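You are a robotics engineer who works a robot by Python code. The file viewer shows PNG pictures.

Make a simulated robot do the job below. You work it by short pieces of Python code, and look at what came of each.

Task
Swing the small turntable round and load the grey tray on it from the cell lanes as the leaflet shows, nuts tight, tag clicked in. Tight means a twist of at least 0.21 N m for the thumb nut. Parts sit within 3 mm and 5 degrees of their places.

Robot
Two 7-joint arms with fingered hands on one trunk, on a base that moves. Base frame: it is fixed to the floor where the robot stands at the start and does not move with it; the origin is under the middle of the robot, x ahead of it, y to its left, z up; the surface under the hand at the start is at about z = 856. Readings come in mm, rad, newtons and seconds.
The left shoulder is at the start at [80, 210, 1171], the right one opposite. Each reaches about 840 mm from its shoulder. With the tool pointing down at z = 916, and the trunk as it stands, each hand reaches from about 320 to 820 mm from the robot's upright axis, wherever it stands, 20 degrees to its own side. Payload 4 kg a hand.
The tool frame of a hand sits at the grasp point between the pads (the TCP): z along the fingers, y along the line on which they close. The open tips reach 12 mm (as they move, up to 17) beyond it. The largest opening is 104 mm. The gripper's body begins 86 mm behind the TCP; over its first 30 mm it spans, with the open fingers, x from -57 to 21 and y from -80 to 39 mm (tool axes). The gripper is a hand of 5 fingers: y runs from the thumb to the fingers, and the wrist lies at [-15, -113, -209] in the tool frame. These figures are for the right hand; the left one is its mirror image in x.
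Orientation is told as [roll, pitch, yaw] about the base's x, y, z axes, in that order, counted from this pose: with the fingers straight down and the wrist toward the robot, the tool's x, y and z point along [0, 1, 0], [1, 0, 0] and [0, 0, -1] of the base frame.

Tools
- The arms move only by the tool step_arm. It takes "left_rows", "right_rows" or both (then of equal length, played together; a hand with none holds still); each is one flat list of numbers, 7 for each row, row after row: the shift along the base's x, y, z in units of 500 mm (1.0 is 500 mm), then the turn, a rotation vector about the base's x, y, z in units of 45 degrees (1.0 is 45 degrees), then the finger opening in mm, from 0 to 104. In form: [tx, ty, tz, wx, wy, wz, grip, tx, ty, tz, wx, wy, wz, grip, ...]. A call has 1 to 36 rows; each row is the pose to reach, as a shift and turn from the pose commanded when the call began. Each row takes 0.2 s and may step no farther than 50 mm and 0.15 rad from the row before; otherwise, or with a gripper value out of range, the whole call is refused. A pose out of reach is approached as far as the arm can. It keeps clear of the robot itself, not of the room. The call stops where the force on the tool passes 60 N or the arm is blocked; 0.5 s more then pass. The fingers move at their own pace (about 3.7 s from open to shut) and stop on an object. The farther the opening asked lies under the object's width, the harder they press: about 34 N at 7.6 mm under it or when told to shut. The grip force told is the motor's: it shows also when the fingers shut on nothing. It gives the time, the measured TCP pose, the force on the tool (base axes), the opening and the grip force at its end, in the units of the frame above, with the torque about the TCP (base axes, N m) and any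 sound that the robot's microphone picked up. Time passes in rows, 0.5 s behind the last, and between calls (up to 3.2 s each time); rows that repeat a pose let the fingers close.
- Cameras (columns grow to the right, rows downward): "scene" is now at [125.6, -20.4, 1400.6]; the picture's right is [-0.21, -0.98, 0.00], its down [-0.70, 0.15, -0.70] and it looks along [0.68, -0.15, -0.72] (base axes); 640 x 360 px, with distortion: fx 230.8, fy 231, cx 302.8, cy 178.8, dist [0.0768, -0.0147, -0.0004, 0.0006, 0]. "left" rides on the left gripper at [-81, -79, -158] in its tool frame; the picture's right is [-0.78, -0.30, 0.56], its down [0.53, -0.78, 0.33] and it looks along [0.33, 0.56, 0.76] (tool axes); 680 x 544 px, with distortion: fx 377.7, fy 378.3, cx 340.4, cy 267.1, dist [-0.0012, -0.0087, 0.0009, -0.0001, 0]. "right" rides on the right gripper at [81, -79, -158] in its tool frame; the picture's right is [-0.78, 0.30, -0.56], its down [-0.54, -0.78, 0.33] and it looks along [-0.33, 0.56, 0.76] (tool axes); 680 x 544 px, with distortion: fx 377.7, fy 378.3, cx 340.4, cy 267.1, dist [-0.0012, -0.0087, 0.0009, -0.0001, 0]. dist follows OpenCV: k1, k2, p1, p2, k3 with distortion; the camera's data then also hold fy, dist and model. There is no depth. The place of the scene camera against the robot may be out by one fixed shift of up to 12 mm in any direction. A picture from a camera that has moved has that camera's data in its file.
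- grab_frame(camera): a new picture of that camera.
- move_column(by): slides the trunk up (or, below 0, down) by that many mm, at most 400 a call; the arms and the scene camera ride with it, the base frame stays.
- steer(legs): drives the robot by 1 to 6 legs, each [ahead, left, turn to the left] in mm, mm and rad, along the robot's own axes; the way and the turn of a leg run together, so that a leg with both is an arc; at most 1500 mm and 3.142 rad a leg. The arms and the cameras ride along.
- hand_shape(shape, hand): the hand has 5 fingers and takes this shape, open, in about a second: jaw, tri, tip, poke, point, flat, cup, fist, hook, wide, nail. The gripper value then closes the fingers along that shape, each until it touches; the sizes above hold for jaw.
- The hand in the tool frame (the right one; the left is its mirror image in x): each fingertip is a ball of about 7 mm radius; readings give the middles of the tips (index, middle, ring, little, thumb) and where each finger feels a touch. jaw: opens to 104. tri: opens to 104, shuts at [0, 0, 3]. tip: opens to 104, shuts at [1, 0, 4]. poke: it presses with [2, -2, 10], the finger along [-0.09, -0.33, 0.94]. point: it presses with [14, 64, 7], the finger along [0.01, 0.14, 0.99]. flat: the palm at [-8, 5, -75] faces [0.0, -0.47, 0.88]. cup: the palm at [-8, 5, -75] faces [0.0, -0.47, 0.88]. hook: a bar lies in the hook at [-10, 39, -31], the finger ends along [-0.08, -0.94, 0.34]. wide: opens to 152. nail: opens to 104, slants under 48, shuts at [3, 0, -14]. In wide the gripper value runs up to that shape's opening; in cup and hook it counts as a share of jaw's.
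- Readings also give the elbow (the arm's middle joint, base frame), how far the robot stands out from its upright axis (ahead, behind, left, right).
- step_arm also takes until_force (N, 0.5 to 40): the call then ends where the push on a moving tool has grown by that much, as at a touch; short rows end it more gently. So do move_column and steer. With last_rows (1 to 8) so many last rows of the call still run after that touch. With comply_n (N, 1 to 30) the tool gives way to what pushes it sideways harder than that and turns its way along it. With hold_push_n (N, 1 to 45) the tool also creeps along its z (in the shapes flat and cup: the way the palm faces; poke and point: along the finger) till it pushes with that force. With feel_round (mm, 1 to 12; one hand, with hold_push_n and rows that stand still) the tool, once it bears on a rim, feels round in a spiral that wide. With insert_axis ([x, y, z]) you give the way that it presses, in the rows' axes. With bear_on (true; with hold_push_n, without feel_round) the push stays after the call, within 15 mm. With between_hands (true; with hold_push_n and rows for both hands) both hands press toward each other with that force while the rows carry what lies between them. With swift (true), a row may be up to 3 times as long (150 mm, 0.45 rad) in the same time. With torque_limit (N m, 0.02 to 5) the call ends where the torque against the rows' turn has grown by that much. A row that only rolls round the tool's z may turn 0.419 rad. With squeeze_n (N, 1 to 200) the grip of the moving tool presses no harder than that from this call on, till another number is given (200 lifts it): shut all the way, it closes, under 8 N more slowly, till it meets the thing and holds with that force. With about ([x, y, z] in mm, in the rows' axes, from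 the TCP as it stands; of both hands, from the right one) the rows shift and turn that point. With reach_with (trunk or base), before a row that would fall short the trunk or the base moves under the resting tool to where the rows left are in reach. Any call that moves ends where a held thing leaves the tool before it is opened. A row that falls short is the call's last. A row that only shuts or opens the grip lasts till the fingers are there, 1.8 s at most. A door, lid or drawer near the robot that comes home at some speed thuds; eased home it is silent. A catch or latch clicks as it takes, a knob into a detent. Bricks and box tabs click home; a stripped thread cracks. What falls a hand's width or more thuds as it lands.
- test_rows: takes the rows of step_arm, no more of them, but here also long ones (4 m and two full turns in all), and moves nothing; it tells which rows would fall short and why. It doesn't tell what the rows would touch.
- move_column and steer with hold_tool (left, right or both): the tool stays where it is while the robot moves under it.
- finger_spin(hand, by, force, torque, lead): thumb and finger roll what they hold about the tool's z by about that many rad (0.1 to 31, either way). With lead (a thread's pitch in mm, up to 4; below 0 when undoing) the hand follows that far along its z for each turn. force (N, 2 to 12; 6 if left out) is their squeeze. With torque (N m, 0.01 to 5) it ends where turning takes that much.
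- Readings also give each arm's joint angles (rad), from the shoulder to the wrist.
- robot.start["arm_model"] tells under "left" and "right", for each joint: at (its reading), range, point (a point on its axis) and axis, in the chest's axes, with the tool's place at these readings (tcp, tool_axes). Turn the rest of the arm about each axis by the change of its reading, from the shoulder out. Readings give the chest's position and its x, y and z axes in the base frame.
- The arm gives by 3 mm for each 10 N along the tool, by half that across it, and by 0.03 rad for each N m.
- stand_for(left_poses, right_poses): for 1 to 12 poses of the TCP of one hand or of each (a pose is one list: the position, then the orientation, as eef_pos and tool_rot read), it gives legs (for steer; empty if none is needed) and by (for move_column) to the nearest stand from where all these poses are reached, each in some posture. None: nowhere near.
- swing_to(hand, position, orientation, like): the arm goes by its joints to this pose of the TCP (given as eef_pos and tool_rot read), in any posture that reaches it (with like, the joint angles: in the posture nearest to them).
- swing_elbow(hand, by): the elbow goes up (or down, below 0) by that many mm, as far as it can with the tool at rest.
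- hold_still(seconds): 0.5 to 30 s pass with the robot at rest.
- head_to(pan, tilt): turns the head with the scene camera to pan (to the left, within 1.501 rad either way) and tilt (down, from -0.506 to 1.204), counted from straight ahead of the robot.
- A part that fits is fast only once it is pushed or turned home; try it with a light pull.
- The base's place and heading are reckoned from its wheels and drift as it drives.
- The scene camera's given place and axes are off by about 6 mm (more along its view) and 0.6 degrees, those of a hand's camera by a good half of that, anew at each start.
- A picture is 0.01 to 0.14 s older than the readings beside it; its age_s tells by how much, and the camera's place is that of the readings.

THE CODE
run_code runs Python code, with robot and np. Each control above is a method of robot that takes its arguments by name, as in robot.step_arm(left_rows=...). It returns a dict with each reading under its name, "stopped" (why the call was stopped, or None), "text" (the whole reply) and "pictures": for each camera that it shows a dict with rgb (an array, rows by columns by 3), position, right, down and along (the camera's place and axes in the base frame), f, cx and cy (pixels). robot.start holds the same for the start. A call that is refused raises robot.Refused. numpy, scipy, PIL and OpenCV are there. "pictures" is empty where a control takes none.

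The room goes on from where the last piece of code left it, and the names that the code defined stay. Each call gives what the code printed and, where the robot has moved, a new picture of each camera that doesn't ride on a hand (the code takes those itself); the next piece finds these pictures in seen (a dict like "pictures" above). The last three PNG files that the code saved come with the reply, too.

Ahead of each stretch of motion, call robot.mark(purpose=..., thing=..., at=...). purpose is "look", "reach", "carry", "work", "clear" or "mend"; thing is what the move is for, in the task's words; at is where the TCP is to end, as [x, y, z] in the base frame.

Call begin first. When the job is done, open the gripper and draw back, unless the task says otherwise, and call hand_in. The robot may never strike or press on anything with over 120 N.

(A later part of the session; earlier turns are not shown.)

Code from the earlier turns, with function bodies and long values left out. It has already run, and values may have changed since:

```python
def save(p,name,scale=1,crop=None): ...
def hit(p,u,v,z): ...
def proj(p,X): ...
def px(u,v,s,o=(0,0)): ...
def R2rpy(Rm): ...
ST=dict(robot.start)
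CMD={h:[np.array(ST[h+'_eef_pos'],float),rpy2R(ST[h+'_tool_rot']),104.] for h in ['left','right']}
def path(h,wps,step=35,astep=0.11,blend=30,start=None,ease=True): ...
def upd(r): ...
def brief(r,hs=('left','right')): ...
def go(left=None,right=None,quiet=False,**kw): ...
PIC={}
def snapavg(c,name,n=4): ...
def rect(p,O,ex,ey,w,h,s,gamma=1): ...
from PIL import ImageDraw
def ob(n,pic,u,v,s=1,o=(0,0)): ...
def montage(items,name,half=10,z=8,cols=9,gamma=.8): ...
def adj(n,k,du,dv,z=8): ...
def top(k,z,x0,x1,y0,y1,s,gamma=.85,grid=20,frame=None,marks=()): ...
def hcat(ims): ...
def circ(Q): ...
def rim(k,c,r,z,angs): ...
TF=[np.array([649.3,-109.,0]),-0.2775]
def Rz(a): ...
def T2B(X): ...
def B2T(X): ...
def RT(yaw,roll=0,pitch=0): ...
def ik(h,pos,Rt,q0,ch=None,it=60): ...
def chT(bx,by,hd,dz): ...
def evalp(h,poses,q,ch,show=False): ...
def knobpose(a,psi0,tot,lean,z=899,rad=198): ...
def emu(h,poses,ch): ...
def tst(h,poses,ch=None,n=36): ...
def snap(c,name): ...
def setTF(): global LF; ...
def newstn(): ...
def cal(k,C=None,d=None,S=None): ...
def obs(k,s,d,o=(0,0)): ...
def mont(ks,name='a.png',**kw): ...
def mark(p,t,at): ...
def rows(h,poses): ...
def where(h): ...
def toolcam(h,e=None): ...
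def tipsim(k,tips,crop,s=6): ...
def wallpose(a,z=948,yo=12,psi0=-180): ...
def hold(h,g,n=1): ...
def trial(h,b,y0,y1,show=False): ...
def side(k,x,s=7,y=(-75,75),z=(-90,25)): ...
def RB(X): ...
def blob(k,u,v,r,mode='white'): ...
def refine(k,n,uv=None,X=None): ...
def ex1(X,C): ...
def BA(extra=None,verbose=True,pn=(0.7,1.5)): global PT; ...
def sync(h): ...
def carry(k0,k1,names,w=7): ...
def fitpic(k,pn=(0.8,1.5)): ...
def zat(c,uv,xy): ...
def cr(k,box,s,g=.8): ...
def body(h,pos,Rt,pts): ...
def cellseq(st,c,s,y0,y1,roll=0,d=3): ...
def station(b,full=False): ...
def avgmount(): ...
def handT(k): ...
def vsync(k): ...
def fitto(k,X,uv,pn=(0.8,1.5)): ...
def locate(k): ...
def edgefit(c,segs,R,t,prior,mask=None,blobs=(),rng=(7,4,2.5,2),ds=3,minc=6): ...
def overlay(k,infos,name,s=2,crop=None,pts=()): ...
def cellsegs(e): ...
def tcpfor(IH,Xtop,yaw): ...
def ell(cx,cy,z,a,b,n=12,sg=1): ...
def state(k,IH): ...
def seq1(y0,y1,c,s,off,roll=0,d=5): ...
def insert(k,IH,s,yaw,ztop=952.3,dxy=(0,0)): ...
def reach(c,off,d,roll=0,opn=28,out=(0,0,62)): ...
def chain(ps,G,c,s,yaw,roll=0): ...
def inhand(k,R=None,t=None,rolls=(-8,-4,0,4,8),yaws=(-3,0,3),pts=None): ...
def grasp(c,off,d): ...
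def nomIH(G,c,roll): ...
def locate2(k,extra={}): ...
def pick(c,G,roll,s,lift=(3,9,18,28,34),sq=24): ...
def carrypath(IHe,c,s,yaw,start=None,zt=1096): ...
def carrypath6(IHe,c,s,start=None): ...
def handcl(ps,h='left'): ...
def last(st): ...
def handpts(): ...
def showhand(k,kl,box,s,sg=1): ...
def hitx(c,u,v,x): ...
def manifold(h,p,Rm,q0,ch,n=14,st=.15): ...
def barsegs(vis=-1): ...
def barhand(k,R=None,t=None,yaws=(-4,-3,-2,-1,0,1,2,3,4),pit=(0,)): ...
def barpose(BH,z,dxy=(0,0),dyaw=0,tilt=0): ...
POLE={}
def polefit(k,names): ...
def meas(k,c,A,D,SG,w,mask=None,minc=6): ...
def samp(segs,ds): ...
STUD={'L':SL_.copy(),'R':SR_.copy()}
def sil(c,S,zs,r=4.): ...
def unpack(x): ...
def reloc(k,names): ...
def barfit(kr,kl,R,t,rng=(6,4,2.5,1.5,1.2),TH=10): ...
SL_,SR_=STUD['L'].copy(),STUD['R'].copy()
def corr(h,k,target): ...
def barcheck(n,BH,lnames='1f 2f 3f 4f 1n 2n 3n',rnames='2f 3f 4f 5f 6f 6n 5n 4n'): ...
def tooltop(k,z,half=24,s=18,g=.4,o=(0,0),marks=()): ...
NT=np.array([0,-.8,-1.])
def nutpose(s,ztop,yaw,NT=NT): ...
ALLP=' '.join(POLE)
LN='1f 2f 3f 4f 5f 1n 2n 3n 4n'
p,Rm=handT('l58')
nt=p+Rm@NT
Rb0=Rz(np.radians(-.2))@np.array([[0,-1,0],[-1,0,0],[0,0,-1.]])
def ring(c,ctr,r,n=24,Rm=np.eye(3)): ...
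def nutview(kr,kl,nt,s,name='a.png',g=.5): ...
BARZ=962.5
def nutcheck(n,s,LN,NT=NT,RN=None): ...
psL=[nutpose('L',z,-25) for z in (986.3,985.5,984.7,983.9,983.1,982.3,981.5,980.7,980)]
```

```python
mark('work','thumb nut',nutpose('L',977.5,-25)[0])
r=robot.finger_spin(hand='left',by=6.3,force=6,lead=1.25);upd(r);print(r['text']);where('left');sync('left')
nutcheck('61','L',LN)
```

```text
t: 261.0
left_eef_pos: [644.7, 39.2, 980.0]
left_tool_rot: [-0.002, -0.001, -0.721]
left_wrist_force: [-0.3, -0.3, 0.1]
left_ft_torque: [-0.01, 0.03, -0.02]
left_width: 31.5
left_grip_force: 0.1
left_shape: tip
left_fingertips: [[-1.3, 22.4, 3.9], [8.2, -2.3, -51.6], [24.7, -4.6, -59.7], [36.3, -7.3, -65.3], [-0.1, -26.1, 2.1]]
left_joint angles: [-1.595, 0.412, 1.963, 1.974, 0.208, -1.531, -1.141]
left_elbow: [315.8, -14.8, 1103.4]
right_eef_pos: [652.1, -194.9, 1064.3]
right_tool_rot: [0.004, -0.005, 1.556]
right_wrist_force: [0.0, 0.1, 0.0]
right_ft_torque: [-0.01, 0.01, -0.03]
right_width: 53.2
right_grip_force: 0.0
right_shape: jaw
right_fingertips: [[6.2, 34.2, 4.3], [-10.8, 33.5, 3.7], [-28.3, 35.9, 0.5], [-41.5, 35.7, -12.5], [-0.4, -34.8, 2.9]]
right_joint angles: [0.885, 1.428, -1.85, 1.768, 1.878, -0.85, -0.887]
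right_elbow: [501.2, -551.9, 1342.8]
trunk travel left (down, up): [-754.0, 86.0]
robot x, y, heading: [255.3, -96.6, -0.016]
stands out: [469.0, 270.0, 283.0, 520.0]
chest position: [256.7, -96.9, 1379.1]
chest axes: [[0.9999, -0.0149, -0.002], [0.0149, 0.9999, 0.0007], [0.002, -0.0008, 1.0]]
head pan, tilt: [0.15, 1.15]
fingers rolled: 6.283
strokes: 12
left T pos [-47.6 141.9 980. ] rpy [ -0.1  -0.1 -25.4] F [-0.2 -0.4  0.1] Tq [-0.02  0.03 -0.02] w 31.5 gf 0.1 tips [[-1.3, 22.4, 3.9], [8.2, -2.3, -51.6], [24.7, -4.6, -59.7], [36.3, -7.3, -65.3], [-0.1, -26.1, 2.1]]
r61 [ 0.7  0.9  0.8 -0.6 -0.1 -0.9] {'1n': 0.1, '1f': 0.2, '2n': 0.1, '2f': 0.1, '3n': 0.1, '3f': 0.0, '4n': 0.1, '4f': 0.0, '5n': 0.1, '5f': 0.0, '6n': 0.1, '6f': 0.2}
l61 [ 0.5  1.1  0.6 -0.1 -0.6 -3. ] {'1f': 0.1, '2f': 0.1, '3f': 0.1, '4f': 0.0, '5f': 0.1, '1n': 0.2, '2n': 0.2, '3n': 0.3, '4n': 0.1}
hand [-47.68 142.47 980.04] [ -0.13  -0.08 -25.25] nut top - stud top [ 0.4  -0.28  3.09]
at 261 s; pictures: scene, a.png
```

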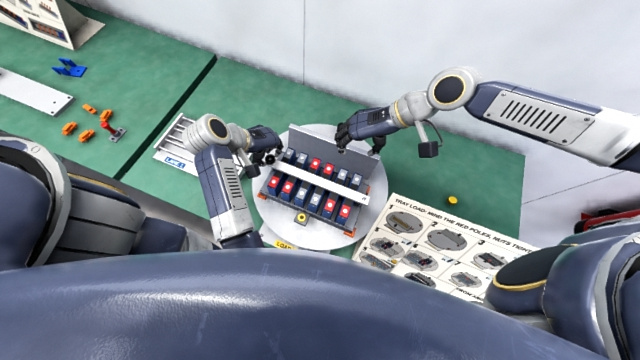

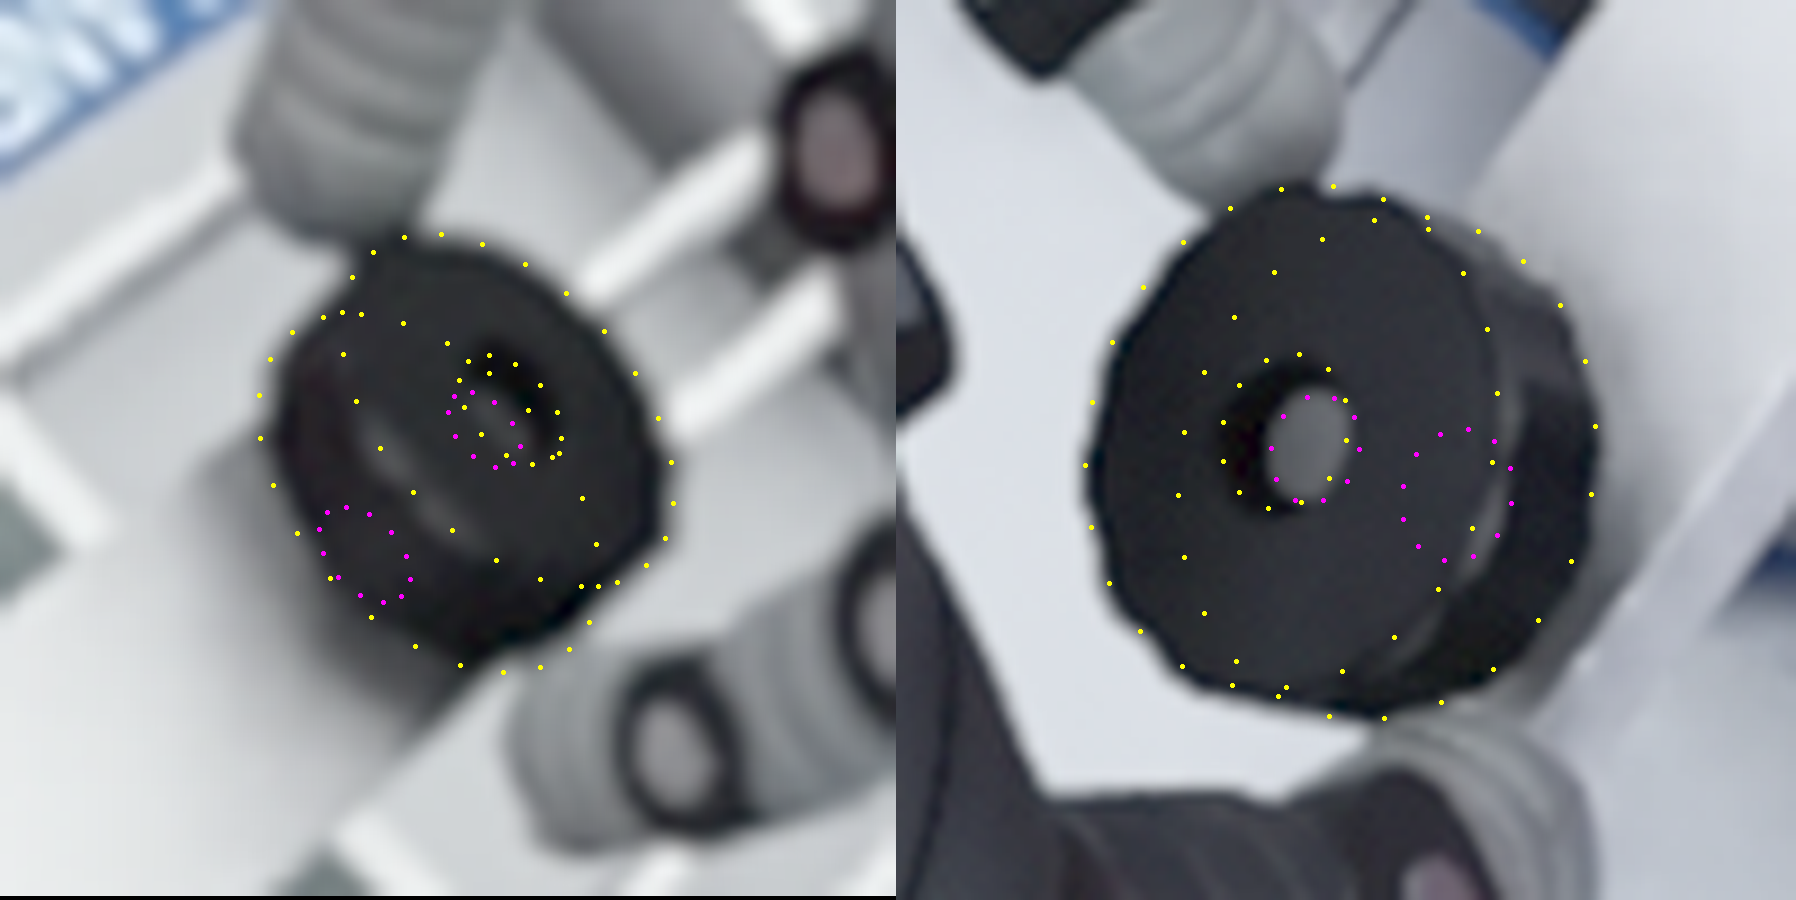

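```python
def spin(**kw):
    r=robot.finger_spin(hand='left',**kw);upd(r);print(' | '.join(l for l in r['text'].split('\n') if not l.startswith(('right','chest','head','robot','stands','trunk','left_finger'))),r['stopped']);where('left');sync('left');return r
r=spin(by=24,force=6,lead=1.25,torque=.3)
nutcheck('62','L',LN)
```

```text
t: 351.8 | left_eef_pos: [637.1, 34.8, 978.0] | left_tool_rot: [-0.008, 0.007, -1.425] | left_wrist_force: [0.2, 1.3, 0.7] | left_mean force: [-1.4, 0.87, 0.33] | left_ft_torque: [0.01, 0.03, 0.02] | left_width: 31.5 | left_grip_force: 0.1 | left_shape: tip | left_touch: [-, -, -, -, [3.9, -16.5, 3.1]] | left_joint angles: [-0.826, 0.258, 1.127, 1.745, 0.431, -1.916, -1.552] | left_elbow: [367.7, 51.1, 1087.3] | fingers rolled: 20.42 | strokes: 32 None
left T pos [-53.7 135.6 978. ] rpy [ -0.5   0.4 -65.8] F [-0.2  1.3  0.7] Tq [0.   0.03 0.02] w 31.5 gf 0.1 tips [[-0.1, 22.0, 4.8], [9.0, -3.0, -49.0], [24.6, -7.0, -56.0], [37.3, -7.4, -63.5], [-0.9, -23.4, 3.0]]
r62 [ 0.6  0.6  0.9 -0.8  0.2 -0.4] {'1n': 0.2, '1f': 0.1, '2n': 0.1, '2f': 0.1, '3n': 0.0, '3f': 0.0, '4n': 0.1, '4f': 0.1, '5n': 0.2, '5f': 0.1, '6n': 0.2, '6f': 0.2}
l62 [ 0.9  1.   0.4 -2.   0.6 -1.6] {'3f': 0.1, '4f': 0.1, '5f': 0.1, '1n': 0.1, '2n': 0.1, '3n': 0.2, '4n': 0.1}
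hand [-54.74 137.34 977.72] [ -0.5    0.31 -65.68] nut top - stud top [-6.26 -5.03  0.79]
at 352 s; pictures: scene, a.png
```

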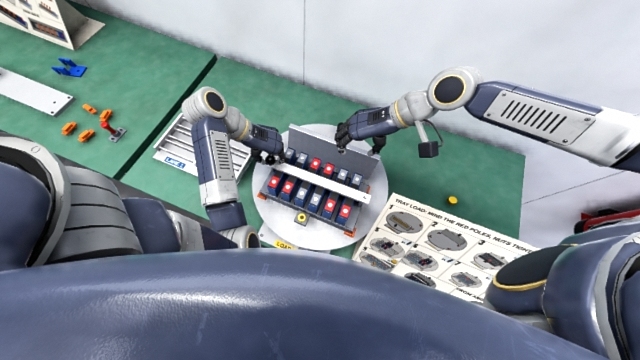

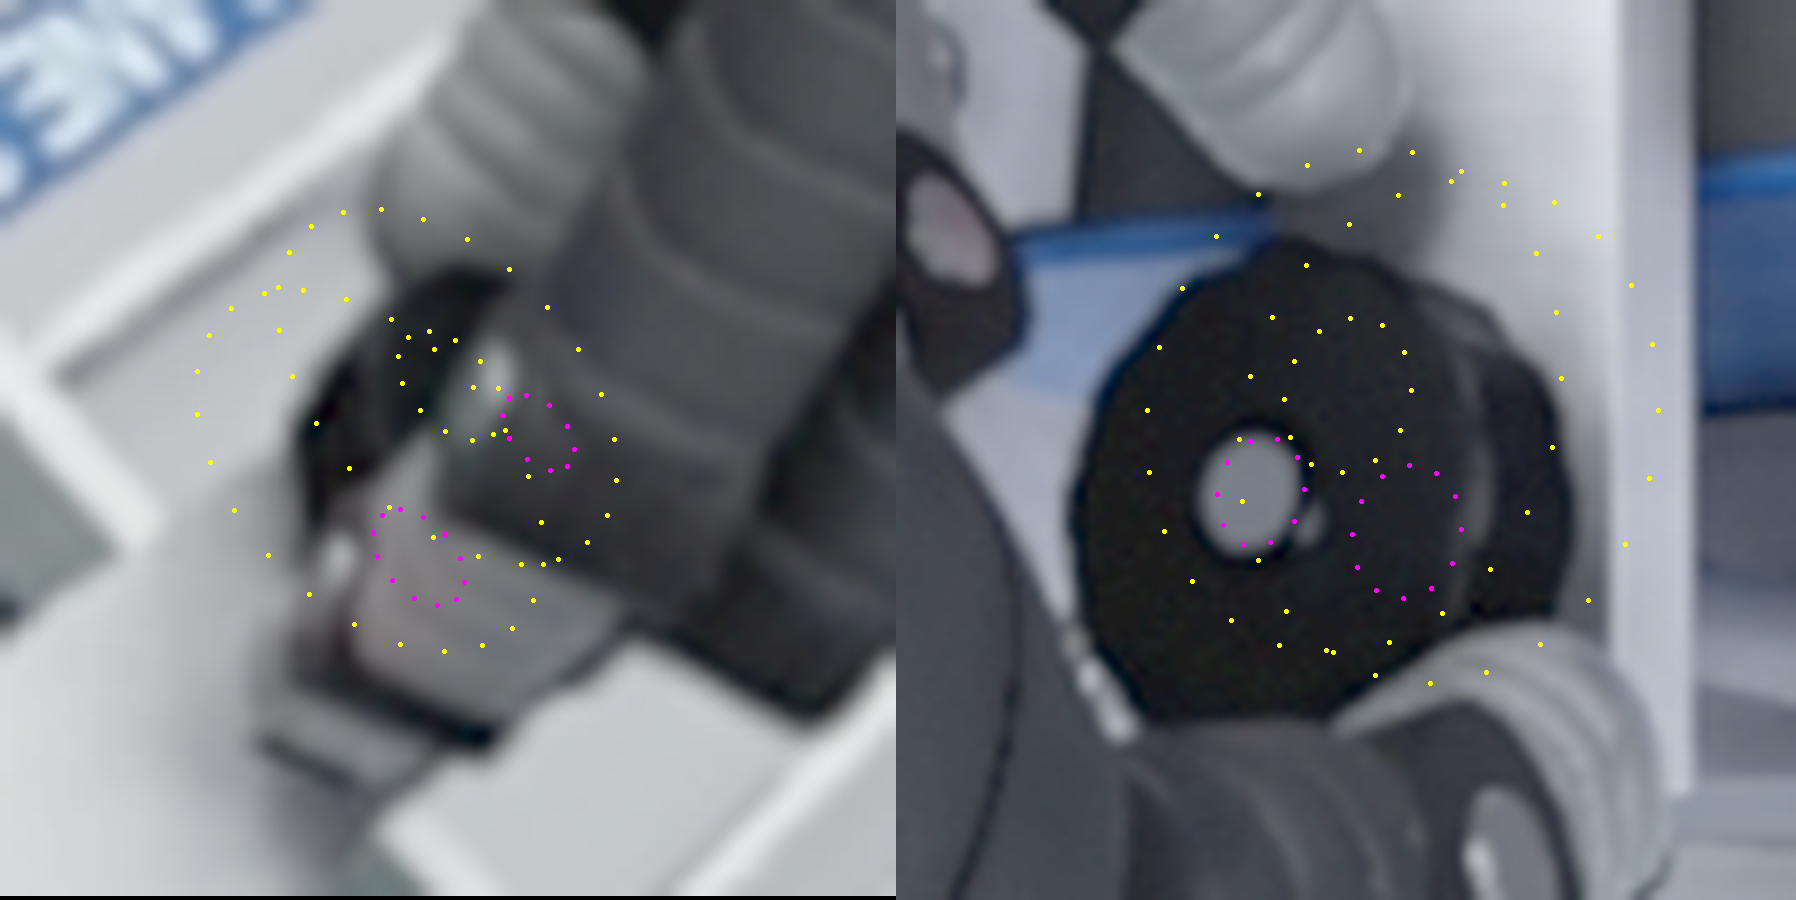

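```python
print(r['text']);print({k:v for k,v in r.items() if k not in('text','pictures') and not k.startswith(('left','right'))})
snapavg('left','l62b',8);reloc('l62b','3f 4f 5f 1n 2n 3n 4n 5n')
S_=STUD['L']
hcat([top(k,978,S_[0]-22,S_[0]+22,S_[1]-22,S_[1]+22,14,.45,5,marks=[(*S_[:2],3.1),(*S_[:2],14.5)]) for k in ('l60','l61','l62b')]).save('a.png')
save(PIC['l62b'],'b.png',2)
```

```text
t: 351.8
left_eef_pos: [637.1, 34.8, 978.0]
left_tool_rot: [-0.008, 0.007, -1.425]
left_wrist_force: [0.2, 1.3, 0.7]
left_mean force: [-1.4, 0.87, 0.33]
left_ft_torque: [0.01, 0.03, 0.02]
left_width: 31.5
left_grip_force: 0.1
left_shape: tip
left_fingertips: [[-0.1, 22.0, 4.8], [9.0, -3.0, -49.0], [24.6, -7.0, -56.0], [37.3, -7.4, -63.5], [-0.9, -23.4, 3.0]]
left_touch: [-, -, -, -, [3.9, -16.5, 3.1]]
left_joint angles: [-0.826, 0.258, 1.127, 1.745, 0.431, -1.916, -1.552]
left_elbow: [367.7, 51.1, 1087.3]
right_eef_pos: [652.1, -194.8, 1064.4]
right_tool_rot: [0.004, -0.005, 1.556]
right_wrist_force: [0.5, -0.2, -0.1]
right_mean force: [-0.03, 0.19, -0.04]
right_ft_torque: [0.02, -0.03, -0.03]
right_width: 53.2
right_grip_force: 0.2
right_shape: jaw
right_fingertips: [[6.2, 34.2, 4.3], [-10.8, 33.5, 3.7], [-28.3, 35.9, 0.5], [-41.5, 35.7, -12.5], [-0.4, -34.8, 2.9]]
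right_joint angles: [0.885, 1.429, -1.85, 1.77, 1.878, -0.85, -0.887]
right_elbow: [501.2, -551.9, 1342.8]
trunk travel left (down, up): [-754.0, 86.0]
robot x, y, heading: [255.3, -96.6, -0.016]
stands out: [469.0, 270.0, 304.0, 520.0]
chest position: [257.1, -96.6, 1379.2]
chest axes: [[0.9999, -0.0149, -0.0021], [0.0149, 0.9999, 0.0005], [0.0021, -0.0005, 1.0]]
head pan, tilt: [0.15, 1.15]
fingers rolled: 20.42
strokes: 32
{'stopped': None, 't': 351.8, 'trunk travel left (down, up)': [-754.0, 86.0], 'robot x, y, heading': [255.3, -96.6, -0.016], 'stands out': [469.0, 270.0, 304.0, 520.0], 'chest position': [257.1, -96.6, 1379.2], 'chest axes': [[0.9999, -0.0149, -0.0021], [0.0149, 0.9999, 0.0005], [0.0021, -0.0005, 1.0]], 'head pan, tilt': [0.15, 1.15], 'fingers rolled': 20.42, 'strokes': 32}
l62b [ 0.9  1.1  0.4 -1.7  0.8 -1.8] {'3f': 0.1, '4f': 0.1, '5f': 0.1, '1n': 0.1, '2n': 0.1, '3n': 0.2, '4n': 0.1, '5n': 0.1}
at 352 s; pictures: a.png, b.png
```

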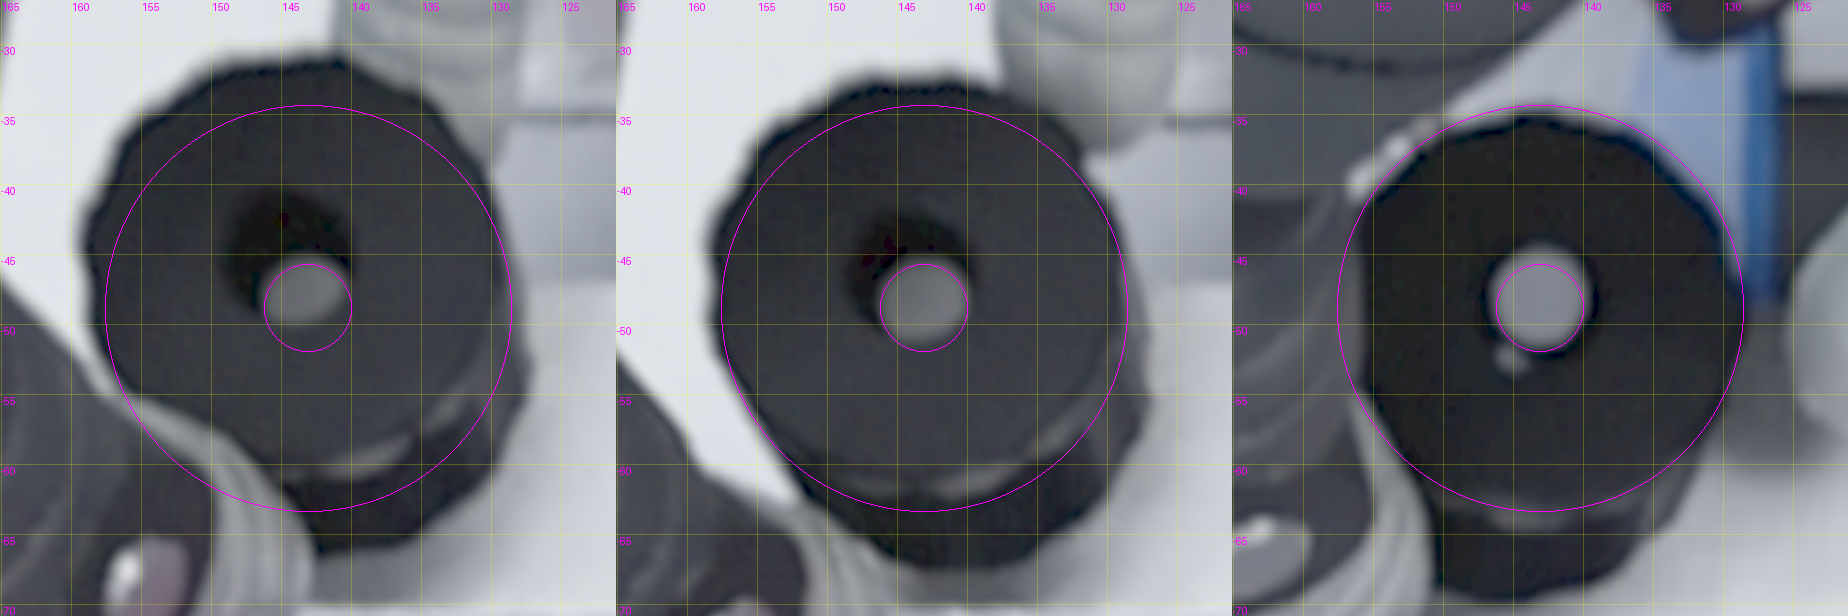

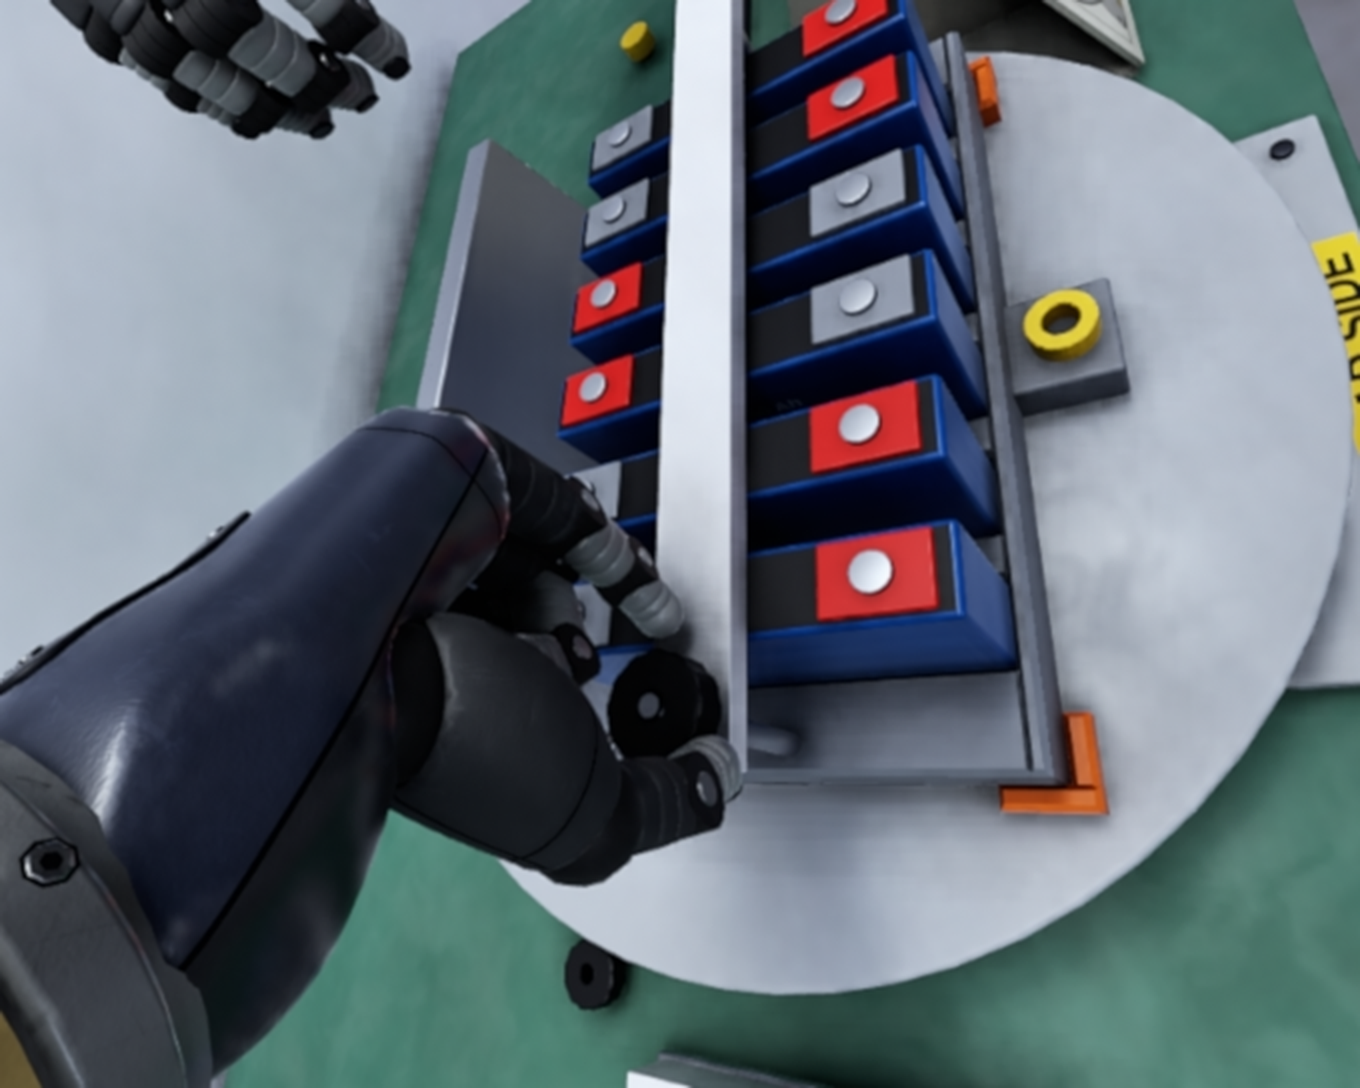

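```python
STUD['L']=np.array([-48.3,143.1,978.3])
vsync('l62b');CMD['left'][2]=33
p0=CMD['left'][0];S_=STUD['L']
psL=path('left',[(T2B([S_[0]-3,S_[1]-2,986]),RT(-60),46,4),(T2B([*S_[:2],996]),RT(5),70)],astep=.13,blend=4)
t_=tst('left',psL+path('left',[(T2B([*S_[:2],975]),RT(5),50),(T2B([*S_[:2],975]),RT(-60),50)],start=psL[-1]));print(t_)
mark('reach','thumb nut',T2B([*S_[:2],975]))
assert 'every row' in t_
r=go(left=psL,quiet=True);where('left')
r=robot.hand_shape(shape='tri',hand='left');upd(r);CMD['left'][2]=ST['left_width'];where('left')
snapavg('left','l63');reloc('l63','1f 2f 3f 4f 1n 2n 3n');save(PIC['l63'],'a.png',2);print(handT('l63')[0])
```

```text
seen hand at [-54.7 137.3 977.7] [ -0.5   0.3 -65.7]
every row is in reach
left T pos [-48.  141.9 997.6] rpy [-0.2 -0.4  5. ] F [-0.   1.1 -0.9] Tq [-0.    0.01  0.01] w 72.4 gf 0.1 tips [[-0.3, 41.6, 4.1], [9.5, -3.3, -47.5], [24.6, -7.0, -56.0], [36.5, -7.7, -61.9], [-0.3, -43.6, 2.8]]
left T pos [-48.3 142.  997.4] rpy [-0.2 -0.3  4.7] F [-0.3  0.3 -0.1] Tq [ 0.04 -0.03  0.04] w 101.5 gf 0.1 tips [[-8.8, 54.9, 4.5], [9.2, 53.9, 4.9], [24.6, -7.0, -56.0], [36.5, -7.7, -61.9], [0.1, -58.5, 1.5]]
l63 [-1.1  1.2  1.1 -0.9 -0.9 -1.2] {'1f': 0.2, '2f': 0.2, '3f': 0.0, '4f': 0.2, '1n': 0.2, '2n': 0.3, '3n': 1.2}
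[-48.195 142.579 996.514]
at 356 s; pictures: scene, a.png
```

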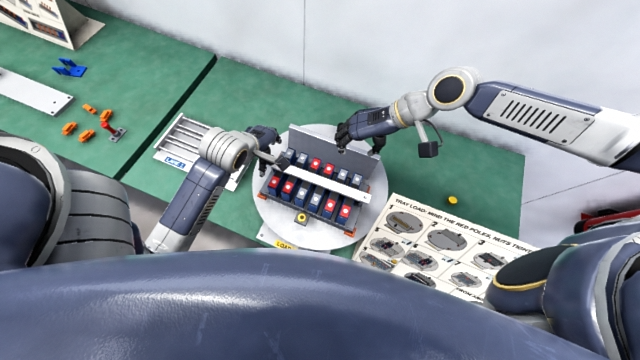

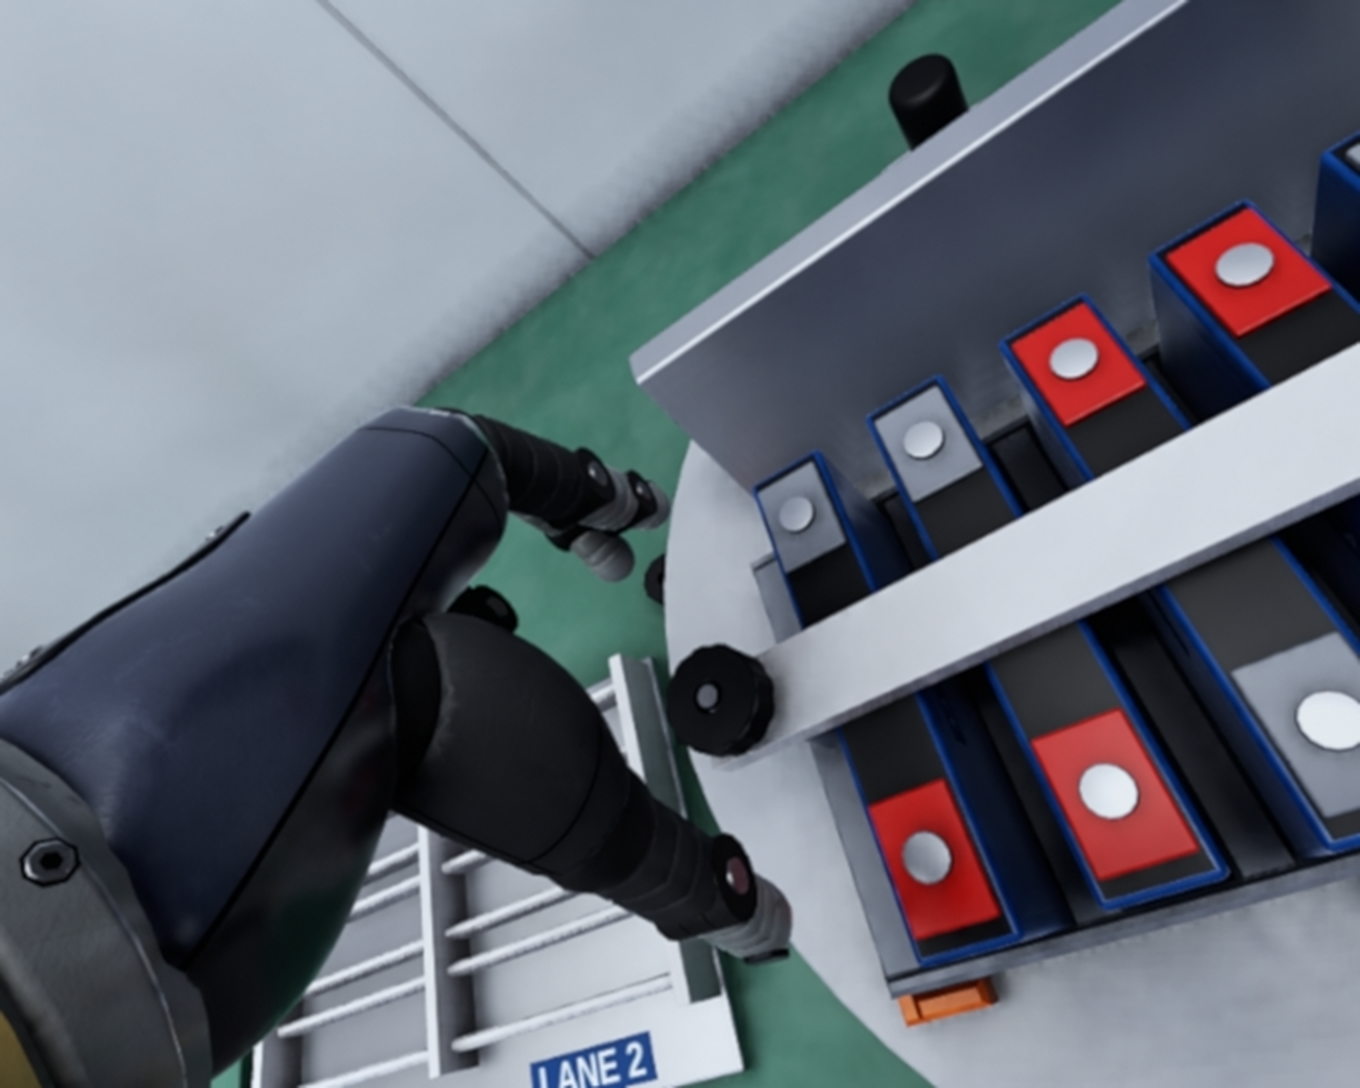

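```python
vsync('l63')
pt=T2B([*S_[:2],975.2])+RT(5)@[0,.3,0]
psL=path('left',[(pt,RT(5),54)],step=2.7,ease=False)+[(pt,RT(5),0)]*2
r=go(left=psL,squeeze_n=30);where('left')
def ftavg(h='left',n=8):
    F=[];Tq=[]
    for i in range(n):
        q=robot.grab_frame(camera='scene')
        if h+'_ft_torque' not in q: return None
        F.append(q[h+'_wrist_force']);Tq.append(q[h+'_ft_torque'])
    print('F',(np.mean(F,0)@Rz(TF[1])).round(2),'Tq',(np.mean(Tq,0)@Rz(TF[1])).round(3),'sd',np.std(Tq,0).round(3))
print(ftavg())
snapavg('left','l64');reloc('l64','1f 2f 3f 4f 1n 2n');print(handT('l64')[0])
def ntop(k,s,z=976.3,sc=14): S_=STUD[s];return top(k,z,S_[0]-25,S_[0]+25,S_[1]-25,S_[1]+25,sc,.45,5,marks=[(*S_[:2],3.1),(*S_[:2],14.5)])
hcat([cr('l64',(250,230,420,420),4,.5),ntop('l64','L')]).save('a.png')
```

```text
seen hand at [-48.2 142.6 996.5] [-0.1 -0.4  4.9]
t: 359.9 | left_eef_pos: [643.3, 38.9, 973.1] | left_tool_rot: [-0.004, 0.004, -0.193] | left_wrist_force: [-1.3, -0.5, -0.7] | left_mean force: [-0.16, -0.33, 0.52] | left_ft_torque: [0.03, 0.01, 0.03] | left_width: 20.3 | left_grip_force: 21.5 | left_shape: tri | left_touch: [[-7.5, 12.1, 3.6], [7.4, 12.1, 2.7], -, -, [1.7, -14.7, 2.2]] | left_joint angles: [-1.016, -0.305, 0.686, 2.042, 0.059, -1.169, 0.232] | left_elbow: [274.3, 198.2, 1097.1] | left joints allow a turn about the tool's z of: [1.396, -3.665] | robot x, y, heading: [255.3, -96.6, -0.016] | chest position: [256.8, -96.5, 1379.7]
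left T pos [-48.9 141.2 973.1] rpy [-0.2  0.2  4.8] F [-1.1 -0.8 -0.7] Tq [0.03 0.02 0.03] w 20.3 gf 21.5 tips [[-9.0, 15.0, 3.1], [7.5, 16.2, 3.4], [25.0, -7.3, -62.1], [36.2, -8.9, -67.8], [-0.6, -19.8, 2.9]]
None
l64 [-0.3  1.   1.  -1.   0.1  0.3] {'1f': 0.1, '2f': 0.2, '3f': 0.1, '4f': 0.1, '1n': 0.1, '2n': 0.0}
[-48.518 143.166 974.286]
at 360 s; pictures: scene, a.png
```

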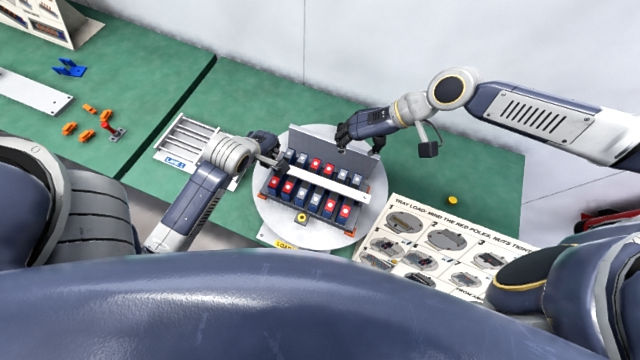

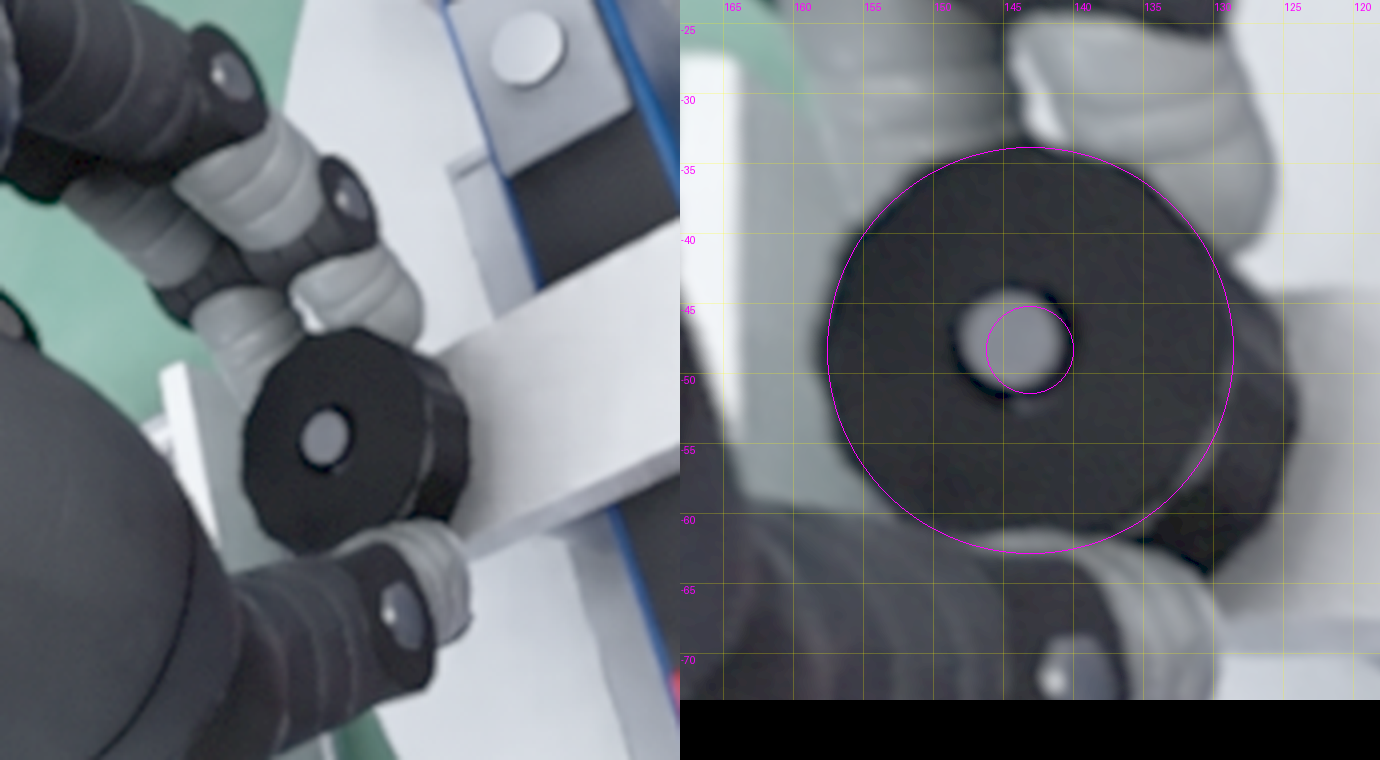

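```python
def twist(deg,lim=.3,st=2.5,**kw):
    p,Rm,g=CMD['left'];n=int(round(deg/st))
    r=go(left=[(p,Rz(np.radians(-deg*(i+1)/n))@Rm,0) for i in range(n)],torque_limit=lim,**kw);where('left');return r
mark('work','thumb nut',CMD['left'][0])
r=twist(40)
snapavg('left','l65');reloc('l65','1f 2f 3f 4f 1n 2n 3n');print(handT('l65')[0])
hcat([ntop('l64','L'),ntop('l65','L')]).save('a.png')
```

```text
STOPPED stopped in row 6 (left hand): the torque grew by the amount asked; the commanded pose is now the measured one
t: 362.3 | left_eef_pos: [644.2, 41.1, 973.5] | left_tool_rot: [0.001, 0.005, -0.403] | left_wrist_force: [-0.2, 2.6, 1.3] | left_ft_torque: [0.02, 0.03, 0.34] | left_width: 18.8 | left_grip_force: 30.1 | left_shape: tri | left_touch: [[-8.1, 12.4, 4.7], [6.0, 11.8, 2.9], -, -, [-3.2, -15.9, 1.8]] | left_joint angles: [-1.07, -0.311, 0.826, 2.021, 0.276, -1.159, -0.068] | left_elbow: [274.7, 199.7, 1099.3] | left joints allow a turn about the tool's z of: [0.524, -4.014] | robot x, y, heading: [255.3, -96.6, -0.016] | chest position: [256.6, -96.2, 1379.5] | stopped in row 6 (left hand): the torque grew by the amount asked; the commanded pose is now the measured one
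left T pos [-48.6 143.6 973.5] rpy [ 0.1  0.3 -7.2] F [-0.9  2.4  1.3] Tq [0.01 0.03 0.34] w 18.8 gf 30.1 tips [[-9.1, 15.6, 4.0], [8.1, 15.0, 2.8], [24.9, -3.8, -65.9], [36.7, -5.2, -69.7], [-3.8, -18.9, 1.9]]
l65 [-0.5  0.5  1.3  0.  -1.3 -3.4] {'1f': 0.1, '2f': 0.1, '3f': 0.1, '4f': 0.2, '1n': 0.1, '2n': 0.3, '3n': 0.5}
[-48.346 144.869 973.733]
at 362 s; pictures: scene, a.png
```

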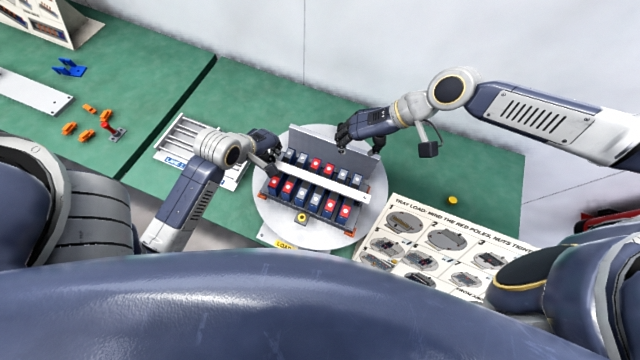

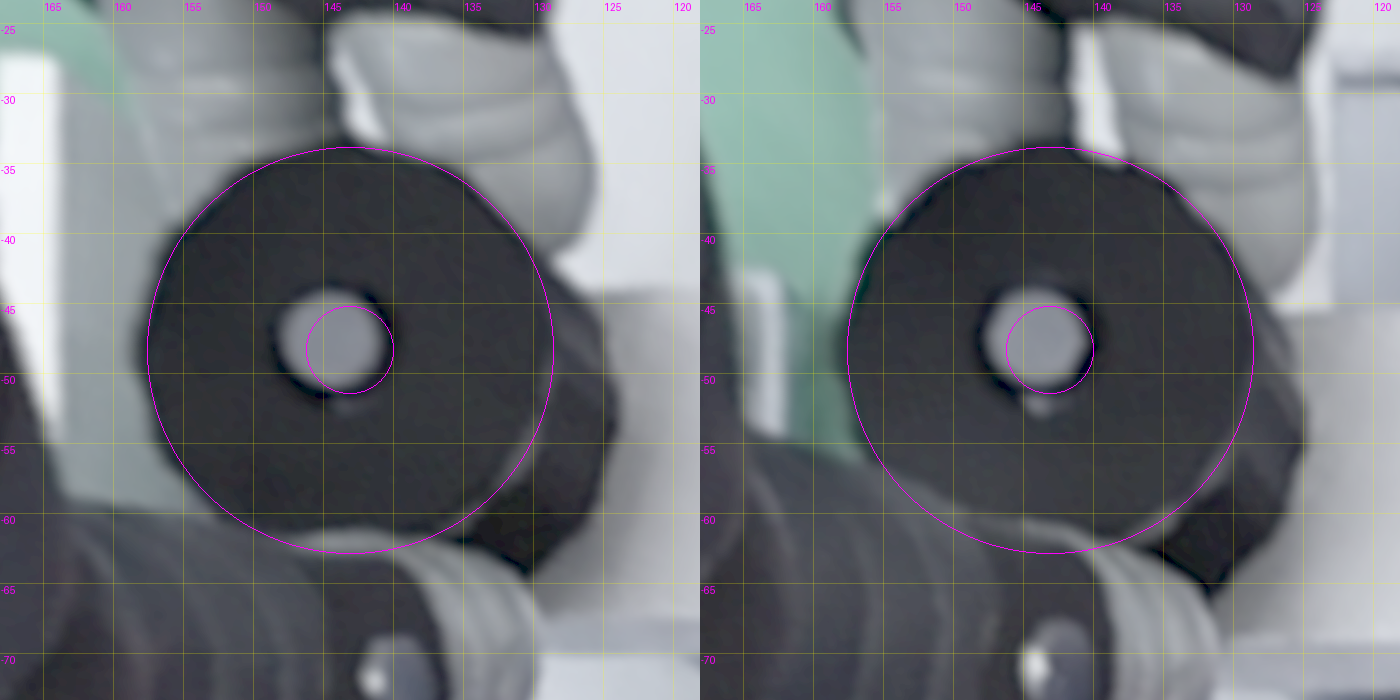

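```python
snapavg('right','r65');reloc('r65',ALLP)
hcat([top(k,962.5,-80,-20,-175,-95,8,.8,5) for k in ('r58','r62','r65')]).save('a.png')
for kl in ('l58','l63','l65'):
    _,inf=barfit('r65' if kl!='l58' else 'r58',kl,Rb0,np.r_[(SL_+SR_)[:2]/2,962.5],rng=(3,2.5,2))
snapavg('scene','s65');cr('s65',(240,120,400,240),8).save('b.png')
```

```text
r65 [ 2.1 -0.5  2.3  1.6  0.1 -1.1] {'1n': 0.2, '1f': 0.2, '2n': 0.1, '2f': 0.1, '3n': 0.0, '3f': 0.1, '4n': 0.1, '4f': 0.2, '5n': 0.2, '5f': 0.1, '6n': 0.2, '6f': 0.2}
r58 285 med 0.4 p90 1.06
l58 81 med 0.29 p90 0.77
bar [-49.02  -3.7  963.04] roll,pitch,yaw [ 0.79  0.61 -0.08] 
 hole bottom - stud top: R [  0.51  -0.16 -23.35] L [ -0.78  -0.92 -26.81]
 in tool [ 51.3  93.4 101.3] [  1.21   0.79 -75.15]
r65 287 med 0.41 p90 0.92
l63 73 med 0.41 p90 0.94
bar [-49.12  -3.65 969.68] roll,pitch,yaw [ 0.45  4.09 -0.11] 
 hole bottom - stud top: R [ 0.41 -0.36 -7.82] L [ -1.01  -1.84 -29.01]
 in tool [51.  92.3 94.4] [  0.82   4.27 -74.97]
r65 287 med 0.44 p90 0.84
l65 71 med 0.61 p90 1.26
bar [-49.17  -3.54 969.03] roll,pitch,yaw [ 0.01  3.95 -0.09] 
 hole bottom - stud top: R [ 0.24 -0.24 -8.83] L [ -1.1   -1.67 -29.3 ]
 in tool [51.1 92.4 95.1] [  0.38   4.13 -74.95]
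at 362 s; pictures: a.png, b.png
```

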